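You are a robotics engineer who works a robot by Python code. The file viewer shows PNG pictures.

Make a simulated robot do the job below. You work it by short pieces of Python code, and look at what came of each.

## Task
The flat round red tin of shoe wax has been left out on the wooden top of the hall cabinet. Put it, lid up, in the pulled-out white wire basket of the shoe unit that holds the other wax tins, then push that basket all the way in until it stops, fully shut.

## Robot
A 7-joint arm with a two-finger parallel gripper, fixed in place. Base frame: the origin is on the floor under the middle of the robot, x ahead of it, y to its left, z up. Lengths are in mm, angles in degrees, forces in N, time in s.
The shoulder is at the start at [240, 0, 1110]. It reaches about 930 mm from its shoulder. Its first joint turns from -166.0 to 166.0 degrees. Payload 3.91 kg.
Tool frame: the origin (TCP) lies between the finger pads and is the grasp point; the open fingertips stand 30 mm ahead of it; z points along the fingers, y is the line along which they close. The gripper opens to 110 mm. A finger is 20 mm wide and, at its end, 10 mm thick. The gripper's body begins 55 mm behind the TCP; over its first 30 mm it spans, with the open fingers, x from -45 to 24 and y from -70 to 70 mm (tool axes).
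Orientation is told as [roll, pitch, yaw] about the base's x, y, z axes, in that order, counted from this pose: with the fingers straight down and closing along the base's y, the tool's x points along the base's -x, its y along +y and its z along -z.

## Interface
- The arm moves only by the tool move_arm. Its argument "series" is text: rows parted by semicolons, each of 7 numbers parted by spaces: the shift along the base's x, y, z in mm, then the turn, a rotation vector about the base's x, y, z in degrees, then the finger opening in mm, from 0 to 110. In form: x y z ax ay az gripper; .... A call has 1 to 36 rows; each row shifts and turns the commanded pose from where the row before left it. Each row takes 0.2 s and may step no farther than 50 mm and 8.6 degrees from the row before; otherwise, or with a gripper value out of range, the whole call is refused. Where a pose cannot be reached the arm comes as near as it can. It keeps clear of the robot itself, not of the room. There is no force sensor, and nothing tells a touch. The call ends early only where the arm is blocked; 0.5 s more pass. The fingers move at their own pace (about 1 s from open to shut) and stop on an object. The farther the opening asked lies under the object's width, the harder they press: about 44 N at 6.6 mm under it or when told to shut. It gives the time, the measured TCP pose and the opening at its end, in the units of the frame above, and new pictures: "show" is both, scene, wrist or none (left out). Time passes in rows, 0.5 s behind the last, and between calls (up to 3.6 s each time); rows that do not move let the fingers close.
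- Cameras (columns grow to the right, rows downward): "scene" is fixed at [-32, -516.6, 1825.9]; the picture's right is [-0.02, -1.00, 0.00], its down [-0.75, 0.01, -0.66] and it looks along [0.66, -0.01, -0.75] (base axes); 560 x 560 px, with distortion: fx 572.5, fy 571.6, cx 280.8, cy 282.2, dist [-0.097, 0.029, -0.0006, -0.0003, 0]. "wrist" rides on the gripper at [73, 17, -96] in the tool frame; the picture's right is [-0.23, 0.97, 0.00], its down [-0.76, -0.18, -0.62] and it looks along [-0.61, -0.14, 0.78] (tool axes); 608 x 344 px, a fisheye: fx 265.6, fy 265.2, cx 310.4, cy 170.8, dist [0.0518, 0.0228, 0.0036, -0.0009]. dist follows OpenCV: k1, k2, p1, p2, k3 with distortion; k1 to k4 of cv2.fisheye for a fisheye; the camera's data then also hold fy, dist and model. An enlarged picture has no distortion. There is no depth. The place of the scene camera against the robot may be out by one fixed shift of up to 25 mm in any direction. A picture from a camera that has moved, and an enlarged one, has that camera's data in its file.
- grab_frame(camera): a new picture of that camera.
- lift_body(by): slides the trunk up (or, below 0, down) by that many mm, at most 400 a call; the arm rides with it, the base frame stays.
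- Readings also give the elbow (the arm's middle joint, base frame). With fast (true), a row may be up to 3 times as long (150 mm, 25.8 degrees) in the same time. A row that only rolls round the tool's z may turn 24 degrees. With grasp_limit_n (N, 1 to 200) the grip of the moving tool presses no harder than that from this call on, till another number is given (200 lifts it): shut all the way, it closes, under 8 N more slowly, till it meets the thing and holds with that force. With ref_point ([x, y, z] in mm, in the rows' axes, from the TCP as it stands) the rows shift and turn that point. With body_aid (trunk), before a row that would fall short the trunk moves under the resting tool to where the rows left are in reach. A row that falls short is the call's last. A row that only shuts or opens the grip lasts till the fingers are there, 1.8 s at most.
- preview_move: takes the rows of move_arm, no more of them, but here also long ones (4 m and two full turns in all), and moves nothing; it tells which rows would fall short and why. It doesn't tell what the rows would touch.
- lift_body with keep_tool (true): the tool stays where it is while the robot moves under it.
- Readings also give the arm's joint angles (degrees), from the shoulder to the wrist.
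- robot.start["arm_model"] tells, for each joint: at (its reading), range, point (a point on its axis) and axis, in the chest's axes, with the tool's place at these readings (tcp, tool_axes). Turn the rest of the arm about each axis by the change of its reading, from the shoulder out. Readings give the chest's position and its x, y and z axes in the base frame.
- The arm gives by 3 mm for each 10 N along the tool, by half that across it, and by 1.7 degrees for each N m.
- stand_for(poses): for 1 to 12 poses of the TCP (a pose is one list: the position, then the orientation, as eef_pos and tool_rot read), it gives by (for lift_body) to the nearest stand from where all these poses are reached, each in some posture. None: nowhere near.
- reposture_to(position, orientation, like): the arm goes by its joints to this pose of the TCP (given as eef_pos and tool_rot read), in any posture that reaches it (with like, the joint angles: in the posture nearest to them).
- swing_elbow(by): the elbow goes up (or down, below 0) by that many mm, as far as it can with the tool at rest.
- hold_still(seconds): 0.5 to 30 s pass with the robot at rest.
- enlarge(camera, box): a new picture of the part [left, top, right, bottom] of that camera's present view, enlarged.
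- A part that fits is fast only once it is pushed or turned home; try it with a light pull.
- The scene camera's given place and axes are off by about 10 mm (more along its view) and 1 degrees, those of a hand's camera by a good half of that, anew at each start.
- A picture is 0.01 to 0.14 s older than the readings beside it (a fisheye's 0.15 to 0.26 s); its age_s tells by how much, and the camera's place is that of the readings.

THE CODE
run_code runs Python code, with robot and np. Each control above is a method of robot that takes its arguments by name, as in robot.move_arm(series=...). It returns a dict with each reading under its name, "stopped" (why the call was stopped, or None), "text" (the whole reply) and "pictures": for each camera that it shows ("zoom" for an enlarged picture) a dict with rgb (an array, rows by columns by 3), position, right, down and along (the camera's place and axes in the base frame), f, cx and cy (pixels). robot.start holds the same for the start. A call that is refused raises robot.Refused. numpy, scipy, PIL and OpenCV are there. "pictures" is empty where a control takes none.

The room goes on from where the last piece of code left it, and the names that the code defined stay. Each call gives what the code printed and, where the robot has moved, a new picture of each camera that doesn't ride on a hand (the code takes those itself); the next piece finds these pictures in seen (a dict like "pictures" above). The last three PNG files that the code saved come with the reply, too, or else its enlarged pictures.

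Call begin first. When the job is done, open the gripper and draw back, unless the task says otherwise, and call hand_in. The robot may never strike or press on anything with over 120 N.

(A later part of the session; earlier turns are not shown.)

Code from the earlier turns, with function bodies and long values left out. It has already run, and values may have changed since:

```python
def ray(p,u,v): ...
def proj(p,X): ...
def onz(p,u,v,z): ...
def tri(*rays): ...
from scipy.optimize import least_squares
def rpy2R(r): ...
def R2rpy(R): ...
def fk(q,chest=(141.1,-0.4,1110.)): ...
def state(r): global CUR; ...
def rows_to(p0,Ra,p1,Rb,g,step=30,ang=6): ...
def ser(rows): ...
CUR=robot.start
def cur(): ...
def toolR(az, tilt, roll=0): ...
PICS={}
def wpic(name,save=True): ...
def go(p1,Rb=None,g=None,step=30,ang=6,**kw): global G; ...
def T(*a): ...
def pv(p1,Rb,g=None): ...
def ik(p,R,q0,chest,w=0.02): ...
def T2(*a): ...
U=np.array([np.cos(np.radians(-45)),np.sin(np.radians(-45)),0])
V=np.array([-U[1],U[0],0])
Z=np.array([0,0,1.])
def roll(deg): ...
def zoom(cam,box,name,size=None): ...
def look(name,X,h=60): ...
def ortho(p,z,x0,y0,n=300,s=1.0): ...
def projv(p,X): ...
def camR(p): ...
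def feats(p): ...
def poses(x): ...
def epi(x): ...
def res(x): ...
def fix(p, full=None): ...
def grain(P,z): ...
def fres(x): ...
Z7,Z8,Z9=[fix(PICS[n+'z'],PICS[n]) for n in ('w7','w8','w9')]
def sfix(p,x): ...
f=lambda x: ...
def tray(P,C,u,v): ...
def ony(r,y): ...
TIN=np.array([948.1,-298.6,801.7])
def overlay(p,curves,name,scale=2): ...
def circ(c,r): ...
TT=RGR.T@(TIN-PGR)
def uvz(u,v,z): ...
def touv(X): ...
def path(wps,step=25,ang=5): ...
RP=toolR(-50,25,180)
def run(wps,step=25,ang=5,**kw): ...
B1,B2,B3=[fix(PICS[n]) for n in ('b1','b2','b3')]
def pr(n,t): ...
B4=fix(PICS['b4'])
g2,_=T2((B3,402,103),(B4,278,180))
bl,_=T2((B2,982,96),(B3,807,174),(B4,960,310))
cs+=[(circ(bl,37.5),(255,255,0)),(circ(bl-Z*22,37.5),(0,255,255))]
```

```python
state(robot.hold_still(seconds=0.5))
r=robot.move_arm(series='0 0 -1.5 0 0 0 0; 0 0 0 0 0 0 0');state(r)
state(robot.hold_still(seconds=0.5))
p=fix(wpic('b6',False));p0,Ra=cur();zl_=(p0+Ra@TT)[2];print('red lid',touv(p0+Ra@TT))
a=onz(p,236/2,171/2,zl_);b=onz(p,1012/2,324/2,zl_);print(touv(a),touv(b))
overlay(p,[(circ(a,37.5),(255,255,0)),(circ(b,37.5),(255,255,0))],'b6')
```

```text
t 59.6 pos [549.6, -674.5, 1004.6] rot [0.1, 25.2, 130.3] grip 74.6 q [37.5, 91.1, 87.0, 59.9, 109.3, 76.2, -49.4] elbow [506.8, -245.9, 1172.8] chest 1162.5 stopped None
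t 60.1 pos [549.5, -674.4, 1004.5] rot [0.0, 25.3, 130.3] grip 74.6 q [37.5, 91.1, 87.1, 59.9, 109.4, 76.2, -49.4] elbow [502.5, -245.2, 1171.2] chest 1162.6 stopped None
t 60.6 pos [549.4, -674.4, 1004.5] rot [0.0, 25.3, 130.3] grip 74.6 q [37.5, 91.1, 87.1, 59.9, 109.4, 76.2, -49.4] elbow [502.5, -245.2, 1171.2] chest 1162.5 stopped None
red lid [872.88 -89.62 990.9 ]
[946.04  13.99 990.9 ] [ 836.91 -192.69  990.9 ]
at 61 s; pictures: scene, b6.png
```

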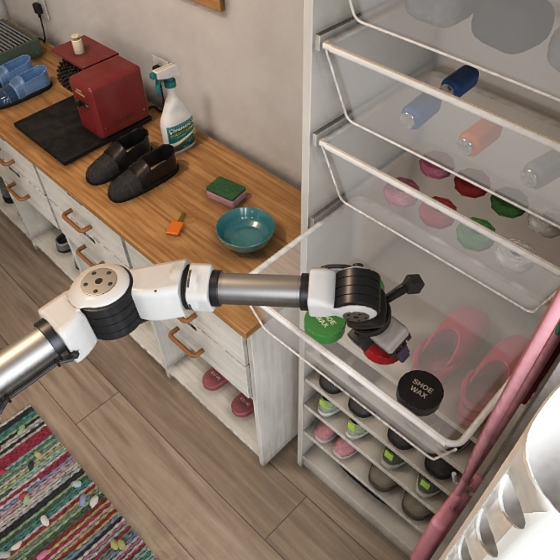

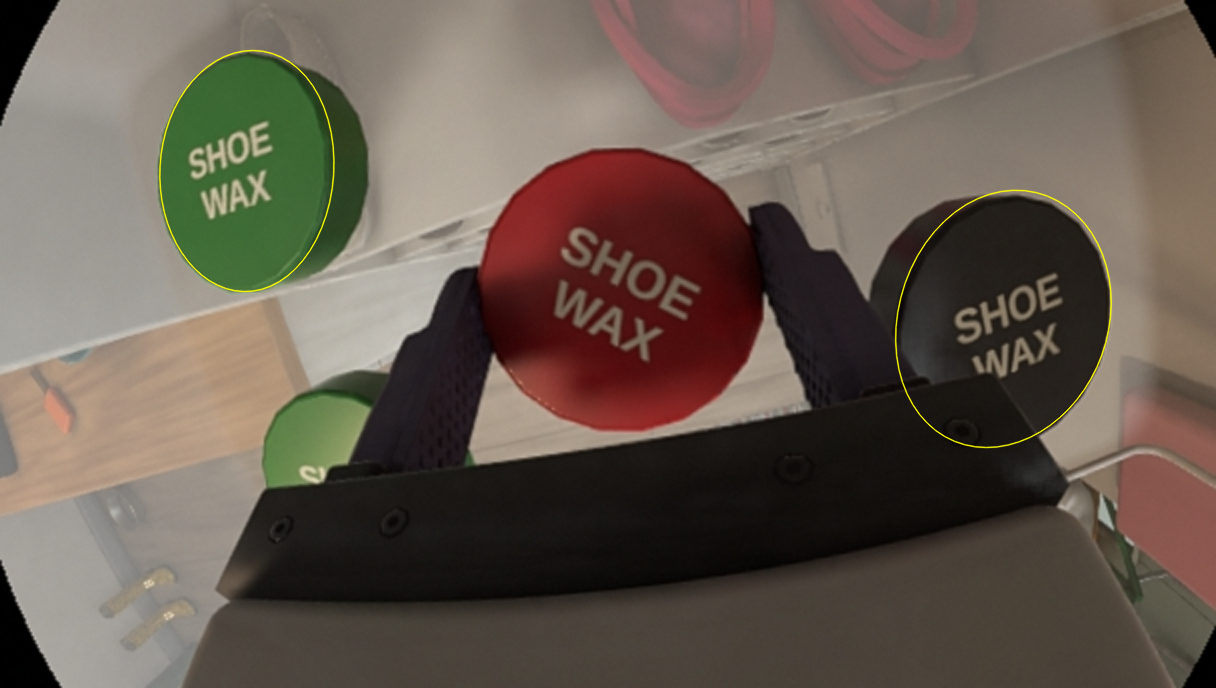

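```python
r=robot.move_arm(series='0 0 3.2 0 0 0 0');state(r)
G=92
r=robot.move_arm(series='0 0 0 0 0 0 92; 0 0 0 0 0 0 92');state(r)
if r['grip_width']>88:
    run([(uvz(862,-90,1035),RP)],step=10)
    run([(uvz(845,-90,1085),RP),(uvz(805,-90,1160),RP)],step=20)
robot.hold_still(seconds=0.5);wpic('b7');
```

```text
t 61.0 pos [549.5, -674.4, 1004.6] rot [0.1, 25.1, 130.4] grip 74.6 q [37.5, 91.1, 87.0, 59.9, 109.3, 76.2, -49.4] elbow [503.6, -250.0, 1170.8] chest 1162.4 stopped None
t 62.0 pos [549.0, -675.5, 1003.8] rot [-0.3, 24.7, 130.1] grip 91.8 q [38.1, 91.1, 87.1, 58.9, 109.0, 76.5, -48.8] elbow [501.0, -249.4, 1172.8] chest 1162.4 stopped None
t 63.3 pos [546.9, -672.7, 1034.7] rot [0.2, 25.0, 129.8] grip 91.8 q [37.3, 93.4, 85.7, 60.4, 107.6, 78.4, -48.5] elbow [506.4, -247.5, 1187.5] chest 1162.4 stopped None
uvz [ 862.39  -88.95 1034.7 ]
t 65.4 pos [505.1, -632.8, 1160.0] rot [0.2, 25.2, 130.3] grip 91.8 q [33.7, 102.3, 78.2, 70.2, 102.8, 90.3, -53.7] elbow [511.9, -222.5, 1245.7] chest 1163.1 stopped None
uvz [ 804.62  -90.3  1160.  ]
at 66 s; pictures: scene, b7.png
```

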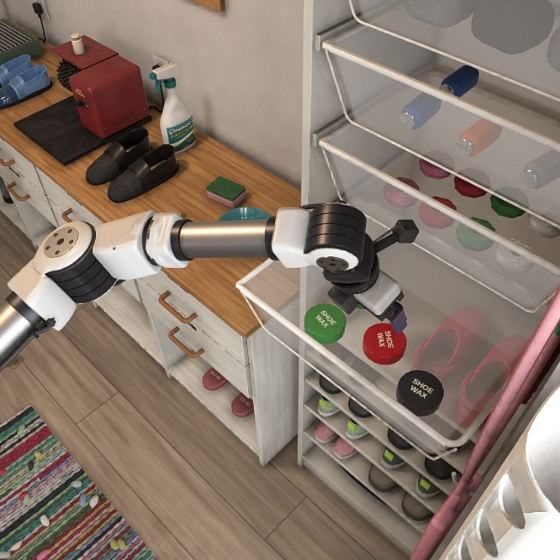

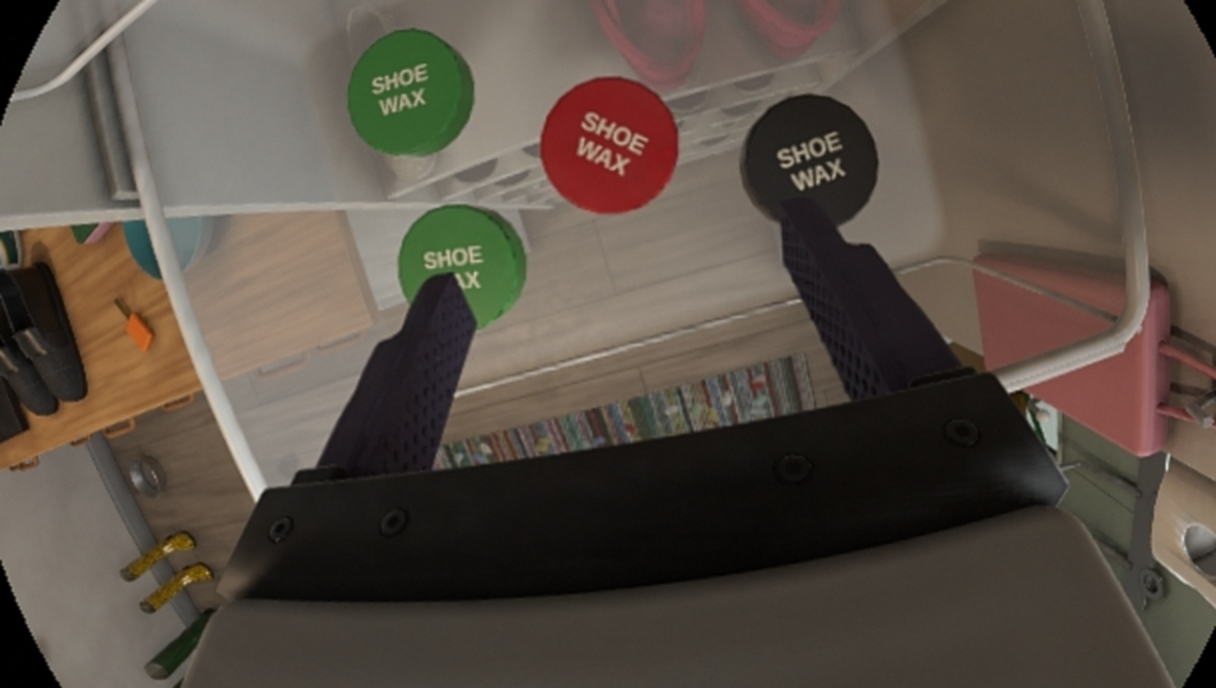

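```python
RH=toolR(-45,85,180)
wps=[(uvz(730,-90,1170),toolR(-47,40,180)),(uvz(665,-90,1160),toolR(-45,65,180)),(uvz(665,-90,1088),RH),(uvz(780,-90,1088),RH),(uvz(900,-90,1088),RH)]
print(robot.preview_move(series=ser(path(wps,40,8)))['text'])
q=np.array(CUR['joint angles'])
for P,R in wps:
    q,e=ik(P,R,q,CUR['chest position']);J=fk(q,CUR['chest position'])[2];print(q,round(e,2),touv(J[3]),touv(J[5]))
```

```text
every row is in reach
[ 24.87 103.1   77.11  98.26 114.06  91.1  -74.88] 0.01 [ 509.65  257.24 1252.35] [ 598.32  -85.39 1327.05]
[ 22.47 103.81  84.13 121.76 139.57  97.7  -96.27] 0.01 [ 505.85  270.69 1252.51] [ 479.21  -89.99 1246.65]
[  29.39  108.47  110.2   125.25  164.    101.23 -118.58] 0.01 [ 511.78  230.53 1265.56] [ 460.78  -89.99 1105.88]
[  30.8   110.6   115.76  107.03  164.     82.55 -119.13] 0.0 [ 510.    222.7  1275.38] [ 575.78  -89.99 1105.87]
[  36.6   107.14  120.53   82.22  164.     64.13 -116.73] 0.0 [ 520.27  190.48 1252.05] [ 695.78  -89.99 1105.87]
at 66 s; pictures: scene
```

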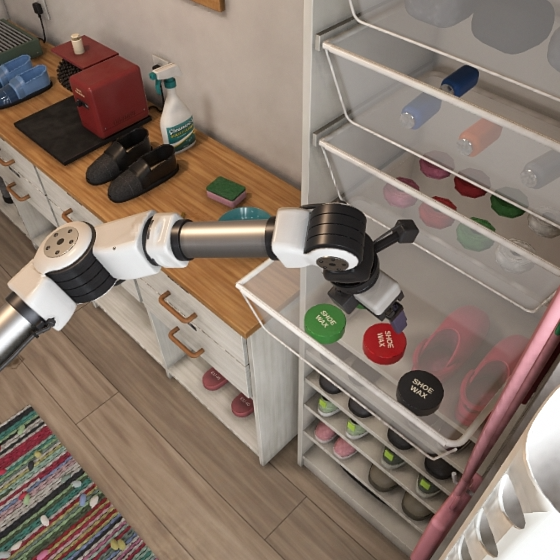

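```python
G=0
run([(uvz(730,-90,1175),toolR(-47,40,180)),(uvz(665,-90,1165),toolR(-45,62,180))],step=20)
state(robot.lift_body(by=-90,keep_tool=True))
RH=toolR(-45,80,180)
wps=[(uvz(660,-90,1092),RH),(uvz(780,-90,1092),RH),(uvz(900,-90,1092),RH)]
print(robot.preview_move(series=ser(path(wps,40,8)))['text'])
q=np.array(CUR['joint angles'])
for P,R in wps:
    q,e=ik(P,R,q,CUR['chest position']);J=fk(q,CUR['chest position'])[2];print(q,round(e,2),touv(J[3]),touv(J[5]))
robot.hold_still(seconds=0.5);wpic('c1');
```

```text
t 68.1 pos [406.2, -533.1, 1166.1] rot [0.1, 61.7, 135.1] grip 29.1 q [22.0, 108.1, 84.3, 120.3, 132.7, 94.6, -97.4] elbow [543.9, -161.0, 1277.6] chest 1163.1 stopped None
uvz [ 664.19  -89.73 1166.1 ]
t 70.0 pos [406.4, -532.9, 1166.3] rot [0.1, 61.7, 135.0] grip 0.0 q [21.3, 113.4, 74.5, 114.5, 124.3, 95.8, -89.3] elbow [532.5, -151.2, 1225.1] chest 1073.9 stopped None
every row is in reach
[  23.19  110.16   91.43  125.51  151.65   98.98 -104.68] 0.01 [ 496.35  262.91 1197.15] [ 458.12  -89.99 1127.61]
[ 24.09 107.71  95.41 106.46 155.51  81.81 -98.71] 0.0 [ 503.05  259.91 1180.25] [ 578.11  -89.99 1127.6 ]
[ 30.79 103.98  98.39  81.42 156.57  64.78 -91.93] 0.0 [ 517.65  222.21 1155.85] [ 698.11  -89.99 1127.6 ]
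at 71 s; pictures: scene, c1.png
```

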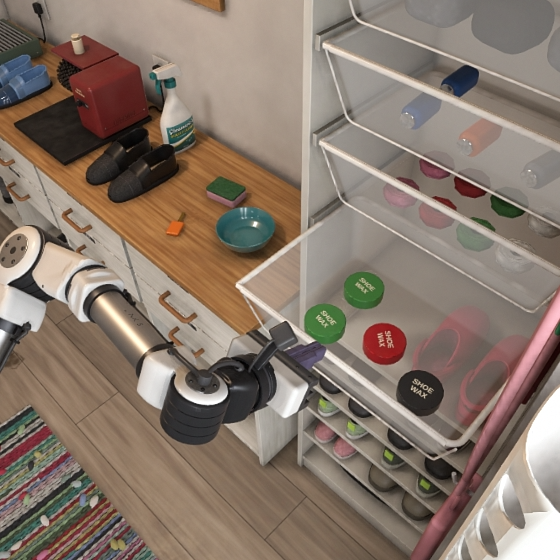

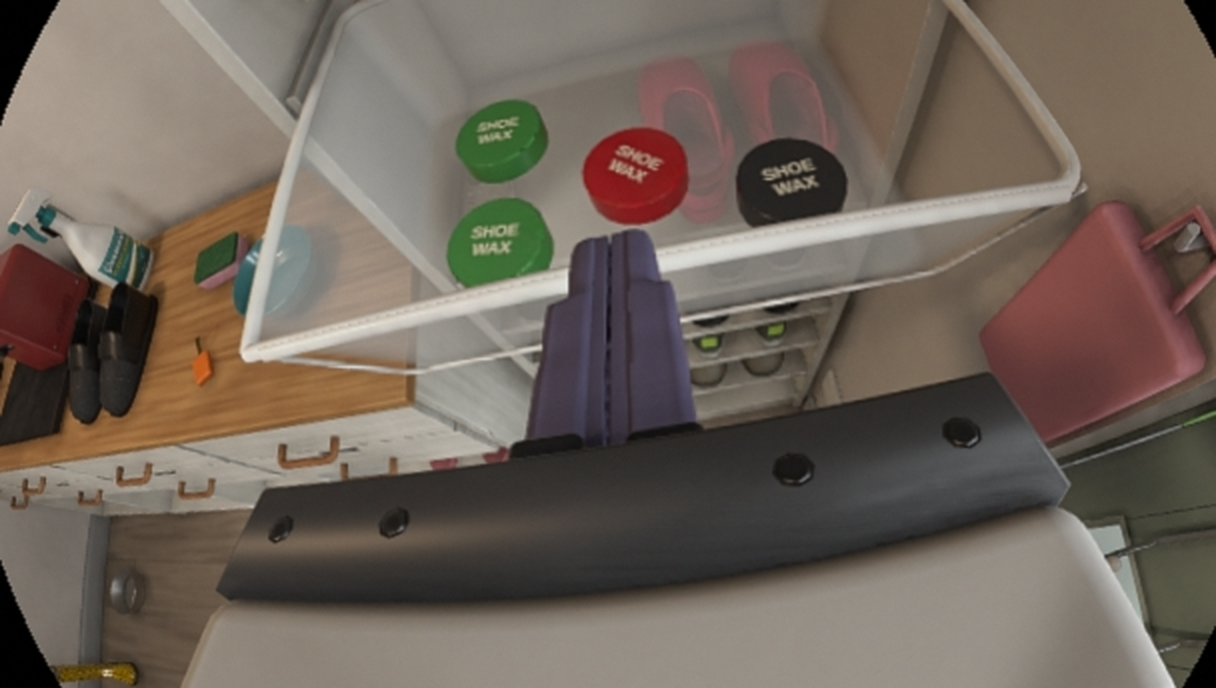

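```python
run([(uvz(655,-90,1091),RH)],step=15,ang=4)
robot.hold_still(seconds=0.5);wpic('c2');
```

```text
t 72.3 pos [399.0, -526.3, 1089.5] rot [-0.3, 80.1, 134.5] grip 0.0 q [23.5, 111.3, 92.4, 126.3, 151.2, 99.4, -106.3] elbow [530.2, -164.0, 1203.2] chest 1073.9 stopped None
uvz [ 654.29  -90.01 1089.5 ]
at 73 s; pictures: scene, c2.png
```

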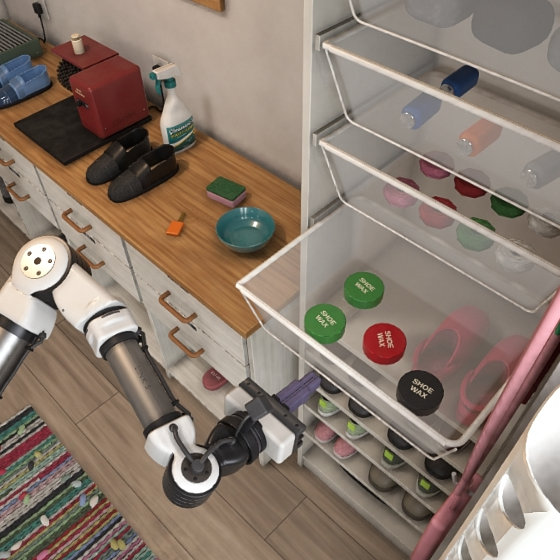

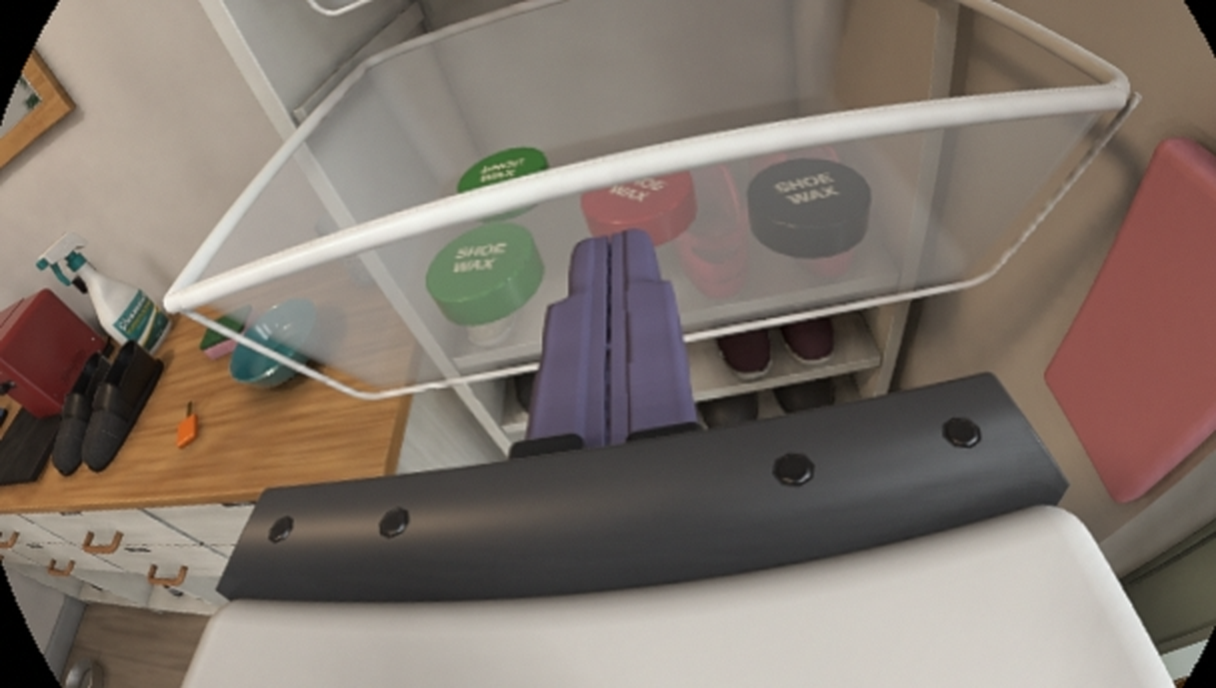

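```python
C1,C2=fix(PICS['c1']),fix(PICS['c2'])
ob=[(C2,[(300,257),(450,210),(600,171),(750,138),(900,117),(1050,101)]),(C1,[(350,334),(480,299),(700,253),(850,225),(1000,200)]),(B1,[(930,366),(1050,352),(1200,334)]),(B2,[(700,416),(800,397),(950,348),(1200,267)])]
rays=[ray(P,(u+.5)/2-.5,(v+.5)/2-.5) for P,pp in ob for u,v in pp]
def lres(x):
    a=uvz(x[0],-90,x[1]);d=V+U*x[2]
    return [ (o-a)@np.cross(d,r)/np.linalg.norm(np.cross(d,r)) for o,r in rays]
ls=least_squares(lres,[728,1085,0]);print(ls.x,ls.fun)
X=uvz(ls.x[0],-90,ls.x[1]);print('diam',np.linalg.norm(X-C2['position'])*28/531)
p0,Ra=cur();print('tip',touv(p0+Ra@[0,0,30]))
```

```text
[ 729.73 1089.92    0.  ] [ 0.37  0.19 -0.01 -0.84 -0.22 -0.2   2.05  0.   -0.01 -0.34 -0.76 -0.67 -0.37  0.76 -2.16  1.18 -0.41  1.16]
diam 9.507160507458082
tip [ 683.84  -90.12 1084.34]
at 73 s; pictures: none, as the robot has not moved
```

```python
run([(uvz(685,-90,1093.5),RH)],step=10)
run([(uvz(702,-90,1093.5),RH)],step=3)
run([(uvz(750,-90,1093.5),RH)],step=7)
robot.hold_still(seconds=0.5);wpic('c3');
```

```text
t 74.0 pos [419.8, -550.5, 1093.4] rot [-0.3, 80.2, 135.0] grip 0.0 q [23.3, 110.8, 92.8, 121.6, 151.9, 95.4, -104.2] elbow [535.1, -167.0, 1199.2] chest 1073.8 stopped None
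uvz [ 686.11  -92.42 1093.4 ]
t 75.5 pos [433.9, -559.3, 1092.7] rot [-0.3, 80.2, 134.7] grip 0.0 q [22.3, 110.4, 93.2, 119.8, 152.9, 92.4, -103.2] elbow [538.9, -160.3, 1194.7] chest 1073.9 stopped None
uvz [ 702.3   -88.67 1092.7 ]
t 77.4 pos [466.1, -593.3, 1094.7] rot [1.7, 79.7, 136.6] grip 0.0 q [23.2, 110.0, 94.7, 111.7, 153.3, 85.4, -101.1] elbow [539.5, -166.7, 1193.8] chest 1070.9 stopped None
uvz [ 749.11  -89.94 1094.7 ]
at 78 s; pictures: scene, c3.png
```

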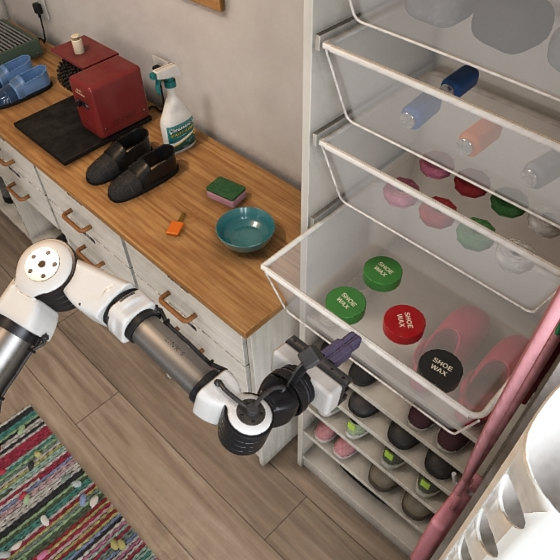

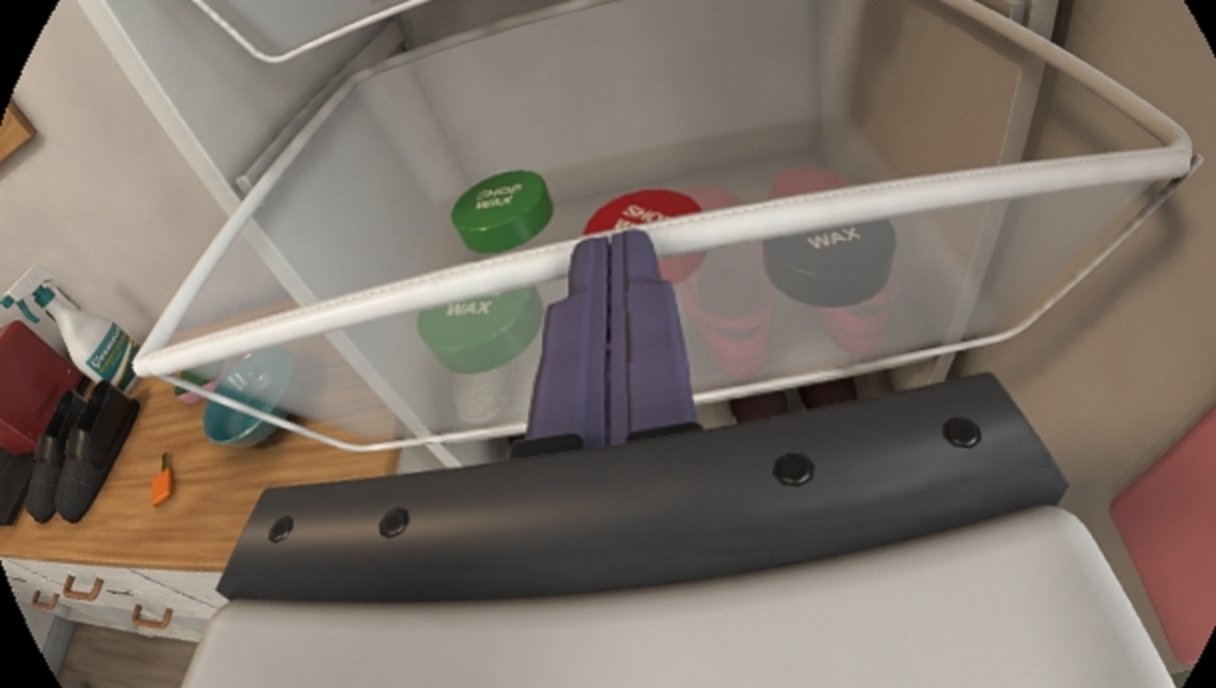

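```python
run([(uvz(872,-90,1093.5),RH)],step=8)
robot.hold_still(seconds=0.5);wpic('c4');
```

```text
t 81.4 pos [553.0, -681.0, 1091.7] rot [-0.4, 80.2, 134.8] grip 0.0 q [28.7, 105.6, 98.5, 88.1, 156.3, 68.7, -94.3] elbow [529.5, -199.0, 1165.9] chest 1073.7 stopped None
uvz [ 872.57  -90.51 1091.7 ]
at 82 s; pictures: scene, c4.png
```

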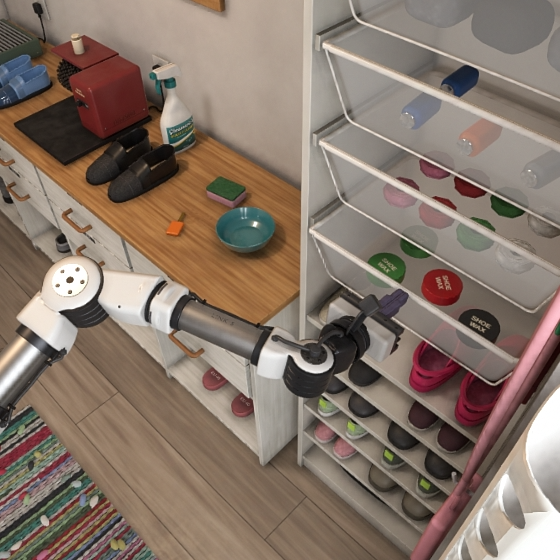

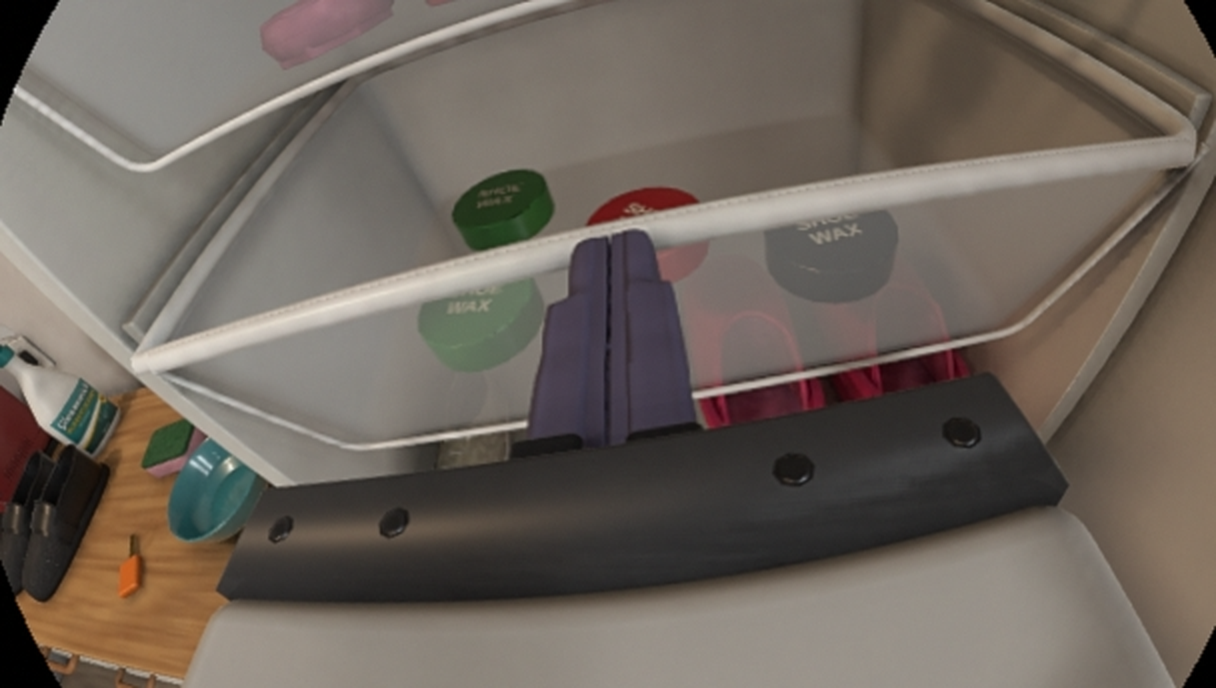

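```python
zoom('scene',[340,200,520,380],'zs',2)
cmd=872.5
for k in range(12):
    r=robot.move_arm(series=ser([[*(U*2),0,0,0,0]]*2));CUR=r;cmd+=4
    m=touv(r['eef_pos']);print(cmd,m,round(cmd-m[0],1),r['stopped'])
    if cmd-m[0]>5.5 or r['stopped']: break
state(robot.hold_still(seconds=0.5));wpic('c5')
zoom('scene',[290,100,560,370],'zs2',2);
```

```text
876.5 [ 876.39  -91.22 1092.7 ] 0.1 None
880.5 [ 878.86  -88.6  1092.6 ] 1.6 None
884.5 [ 884.02  -89.24 1093.  ] 0.5 None
888.5 [ 888.62  -88.18 1093.1 ] -0.1 None
892.5 [ 890.53  -88.53 1092.5 ] 2.0 None
896.5 [ 890.6  -88.6 1092.6] 5.9 None
t 86.6 pos [567.1, -692.4, 1092.6] rot [-0.5, 80.0, 134.7] grip 0.0 q [30.2, 104.8, 98.6, 83.4, 156.1, 66.1, -92.7] elbow [523.4, -205.5, 1163.2] chest 1072.7 stopped None
at 87 s; pictures: scene, zs.png, c5.png, zs2.png
```

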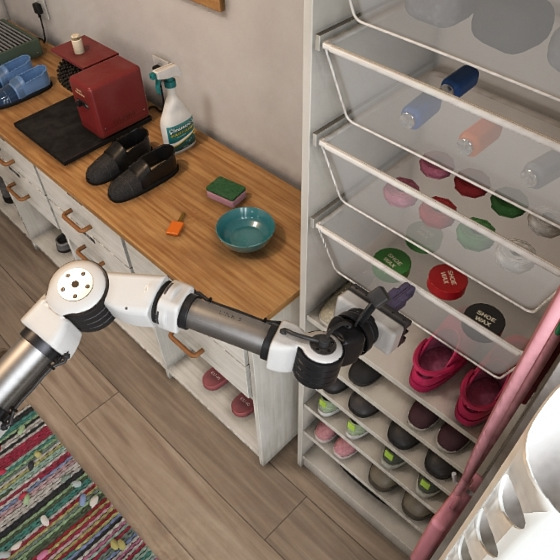

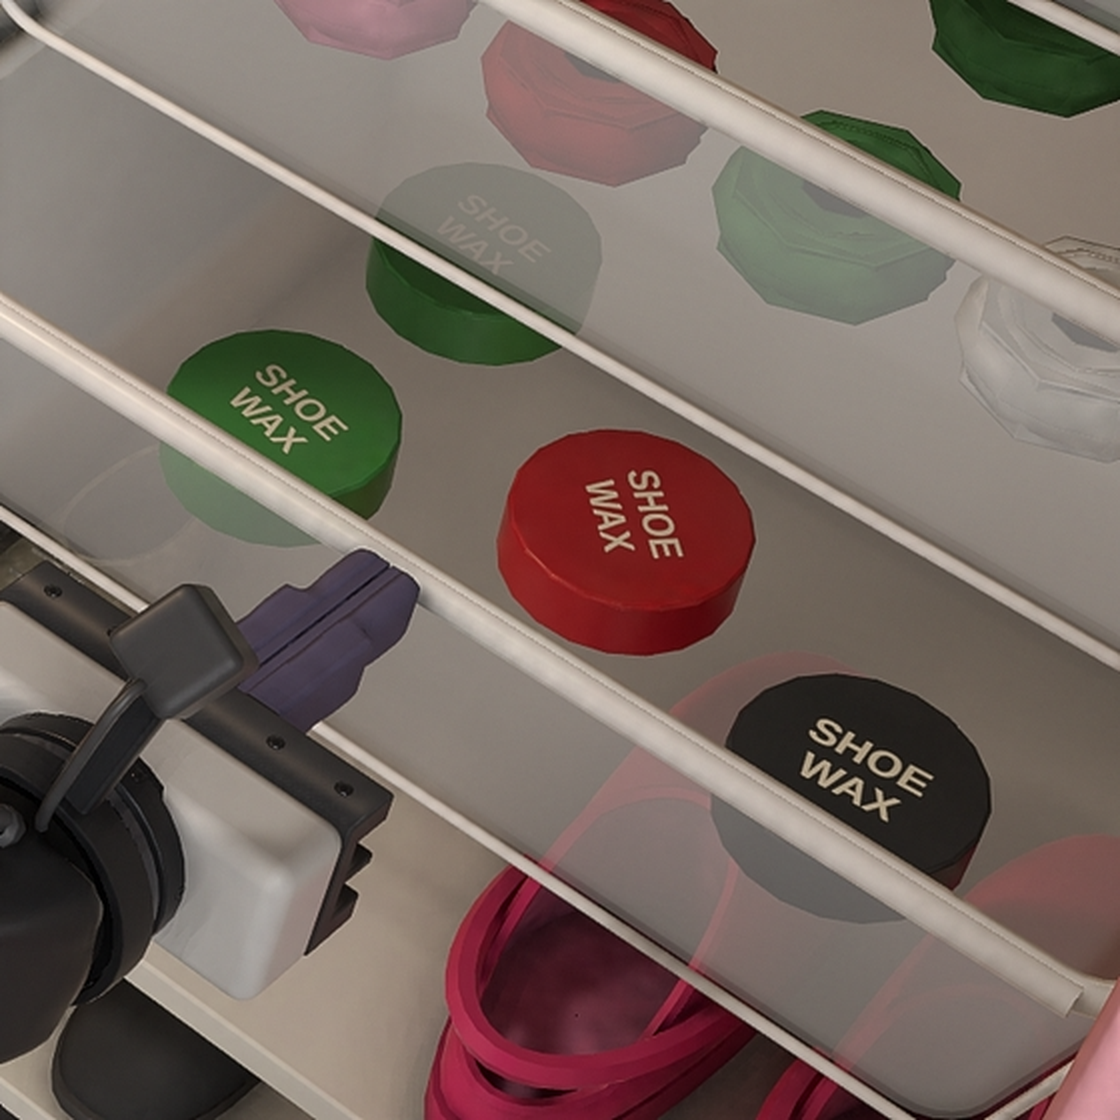

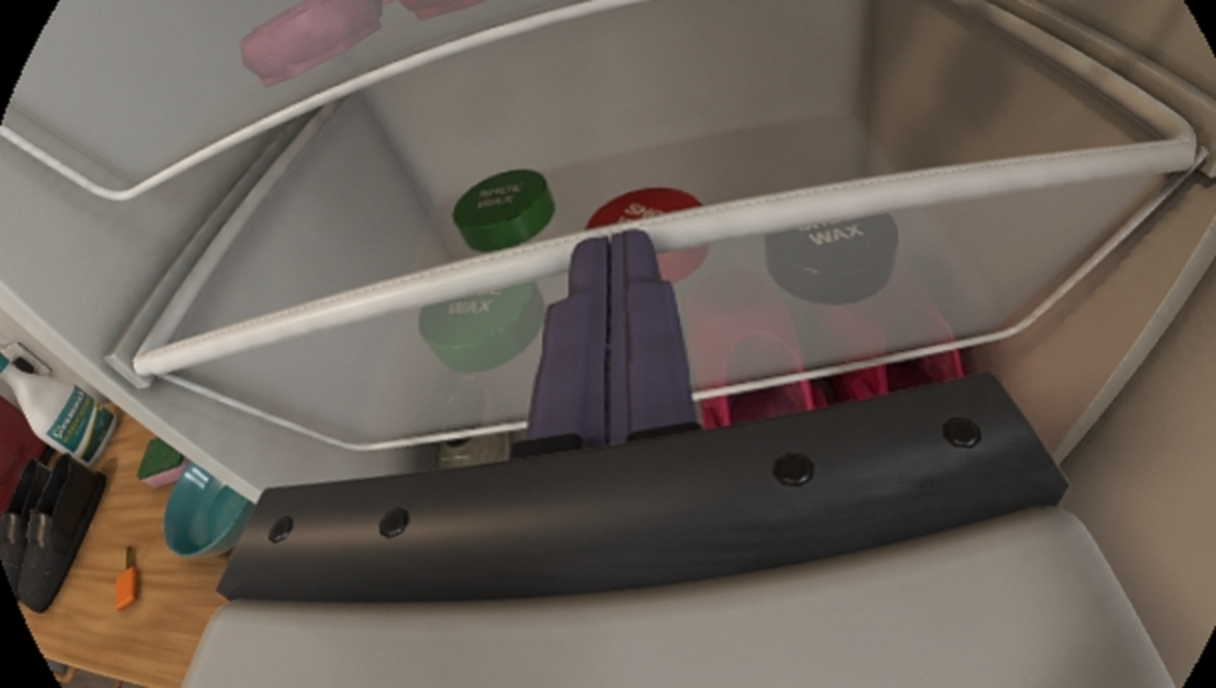

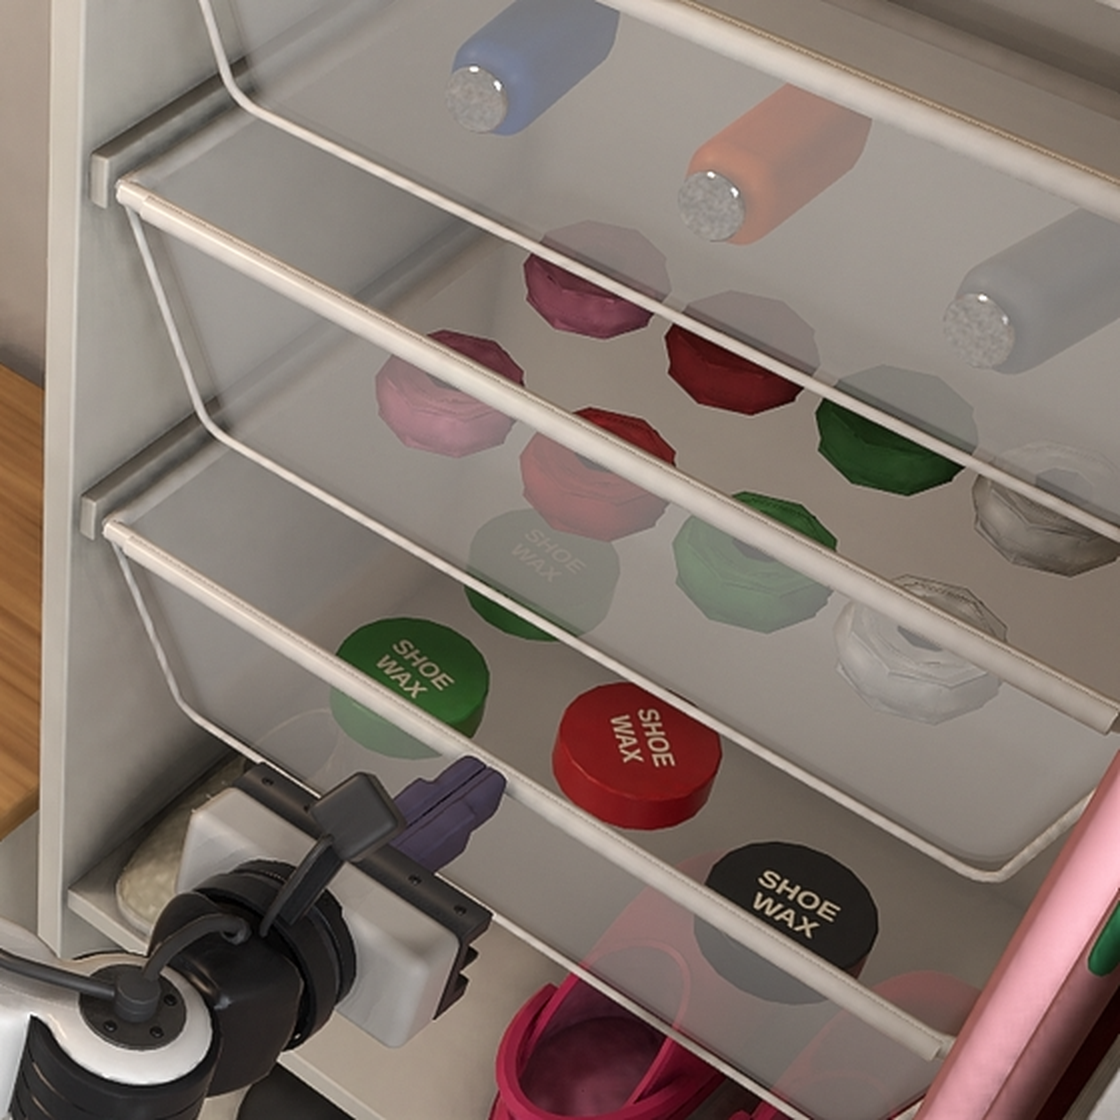

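```python
r=robot.move_arm(series=ser([[*(U*2),0,0,0,0]]));print(touv(r['eef_pos']))
r=robot.move_arm(series=ser([[*(-U*3),0,0,0,0]]*5+[[*(-U*15),0,0,0,0]]*4));state(r)
run([(uvz(720,-40,1130),toolR(-45,78,180))],step=25)
G=110
r=robot.move_arm(series='0 0 0 0 0 0 110');state(r)
state(robot.hold_still(seconds=3))
wpic('d1')
ZF=zoom('scene',[290,20,560,400],'zs',2)
ZG=zoom('scene',[295,120,415,240],'zs2',2)
```

```text
[ 890.6  -88.6 1092.7]
t 89.1 pos [518.1, -645.2, 1091.7] rot [-0.7, 80.2, 134.5] grip 0.0 q [25.7, 107.4, 97.1, 98.6, 155.8, 75.7, -97.0] elbow [536.8, -182.8, 1175.0] chest 1071.9 stopped None
t 90.5 pos [481.1, -535.9, 1130.4] rot [0.1, 78.0, 134.8] grip 0.0 q [12.7, 110.4, 85.3, 120.5, 148.3, 86.4, -95.8] elbow [561.0, -108.7, 1199.3] chest 1072.9 stopped None
uvz [ 719.13  -38.75 1130.4 ]
t 91.9 pos [482.5, -536.8, 1129.7] rot [-0.2, 77.9, 134.7] grip 110.1 q [12.7, 110.4, 85.3, 120.4, 148.3, 86.3, -95.7] elbow [561.0, -108.7, 1199.3] chest 1073.0 stopped None
t 94.9 pos [482.5, -536.8, 1129.7] rot [-0.2, 77.9, 134.7] grip 110.1 q [12.7, 110.4, 85.3, 120.4, 148.3, 86.3, -95.7] elbow [561.0, -108.7, 1199.3] chest 1073.0 stopped None
at 95 s; pictures: scene, d1.png, zs.png, zs2.png
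```

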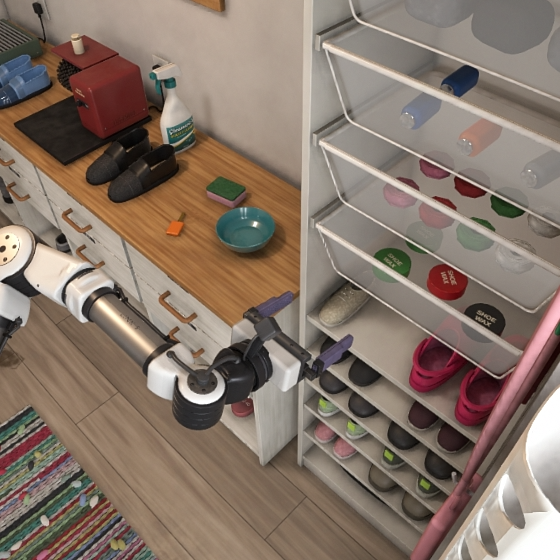

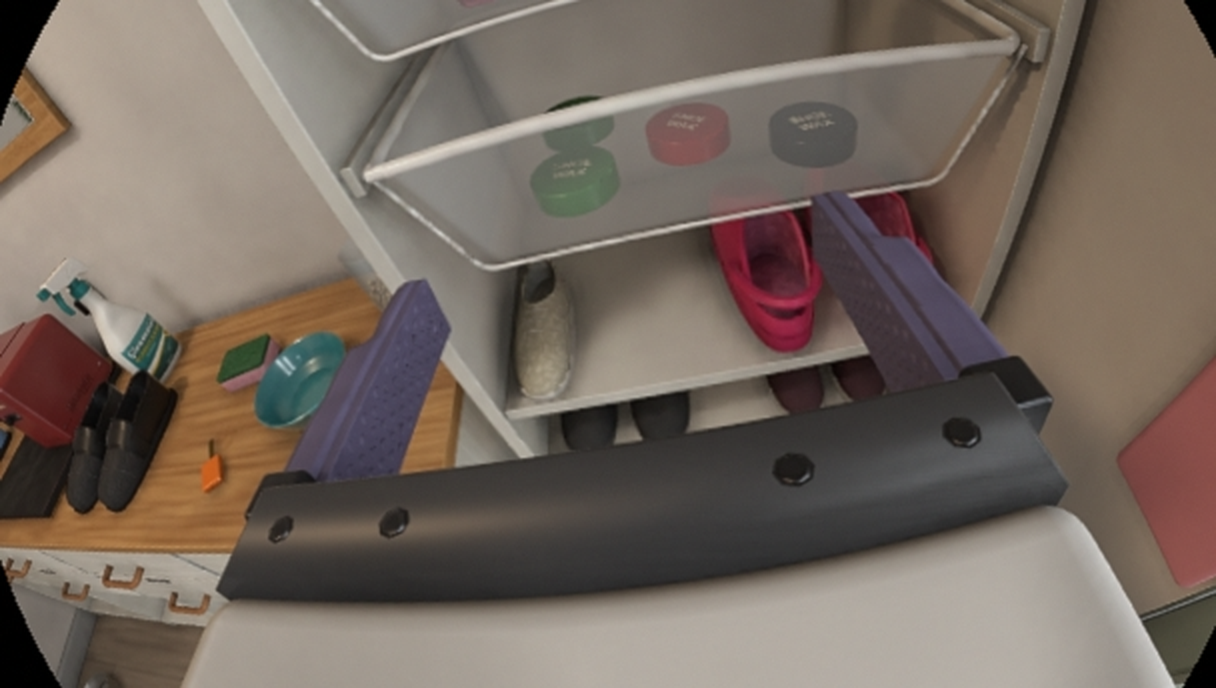

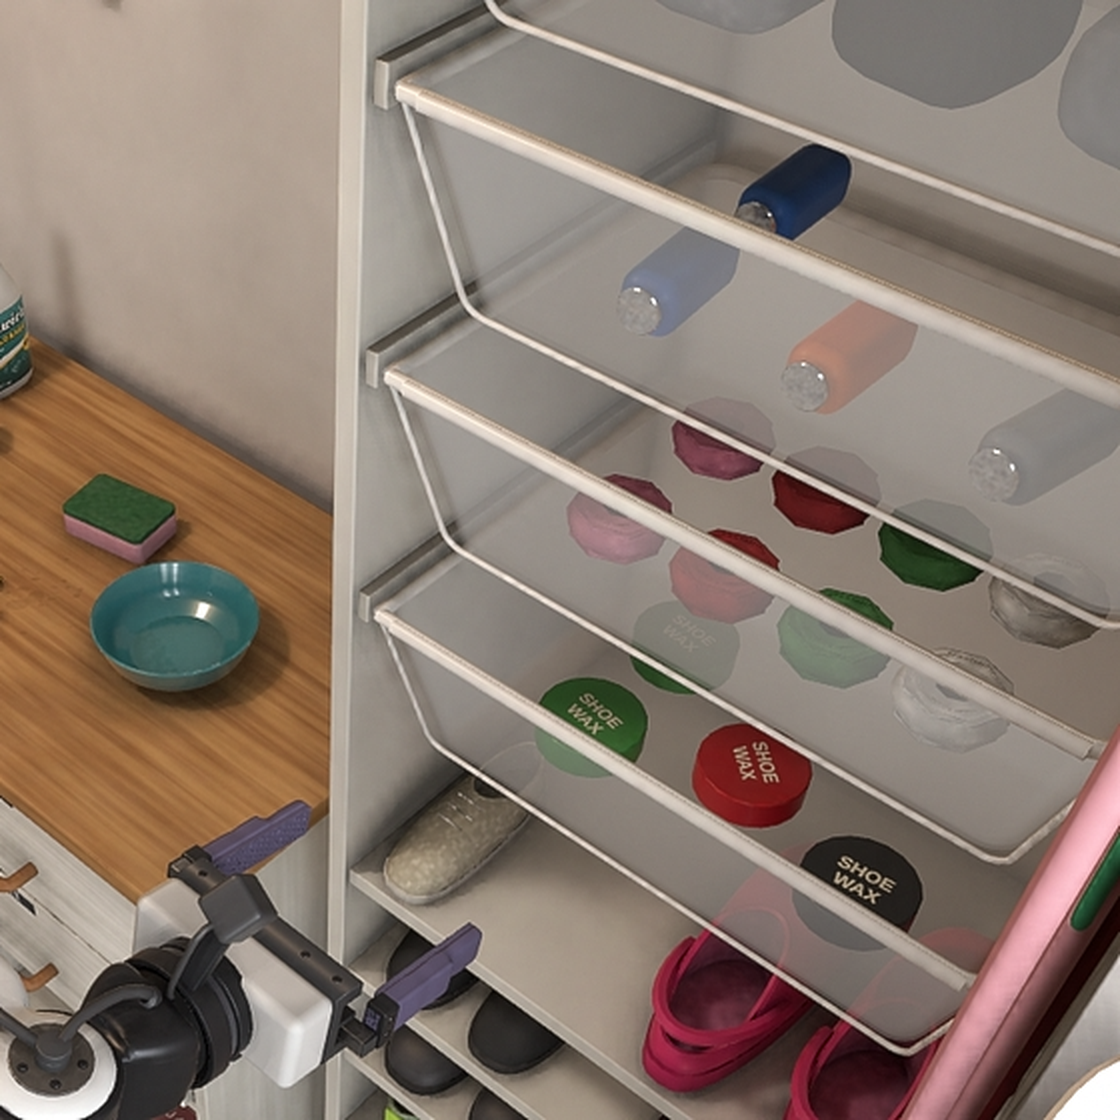

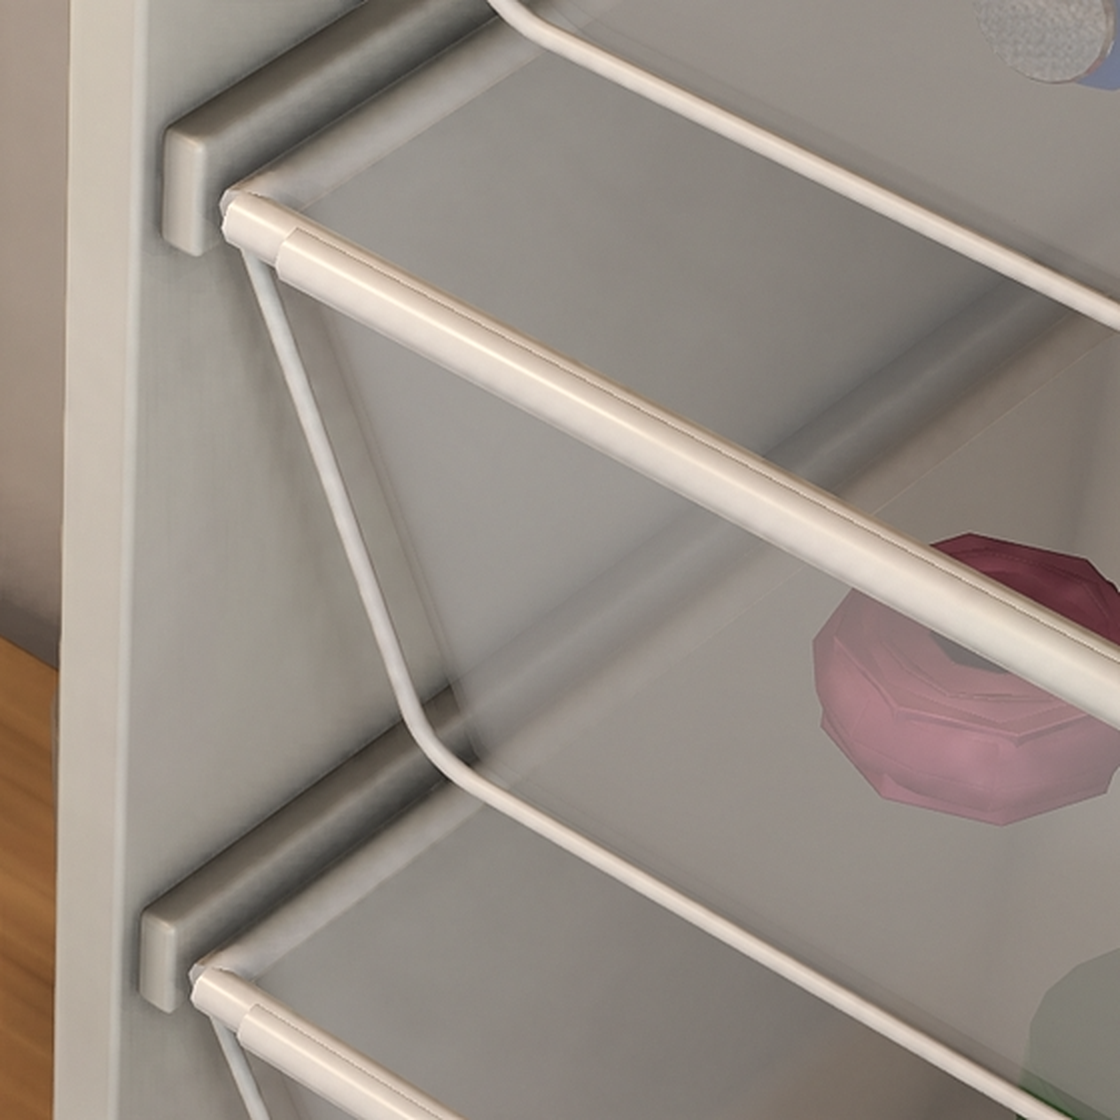

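Request:
hand_in()

```text
Handed in.
```

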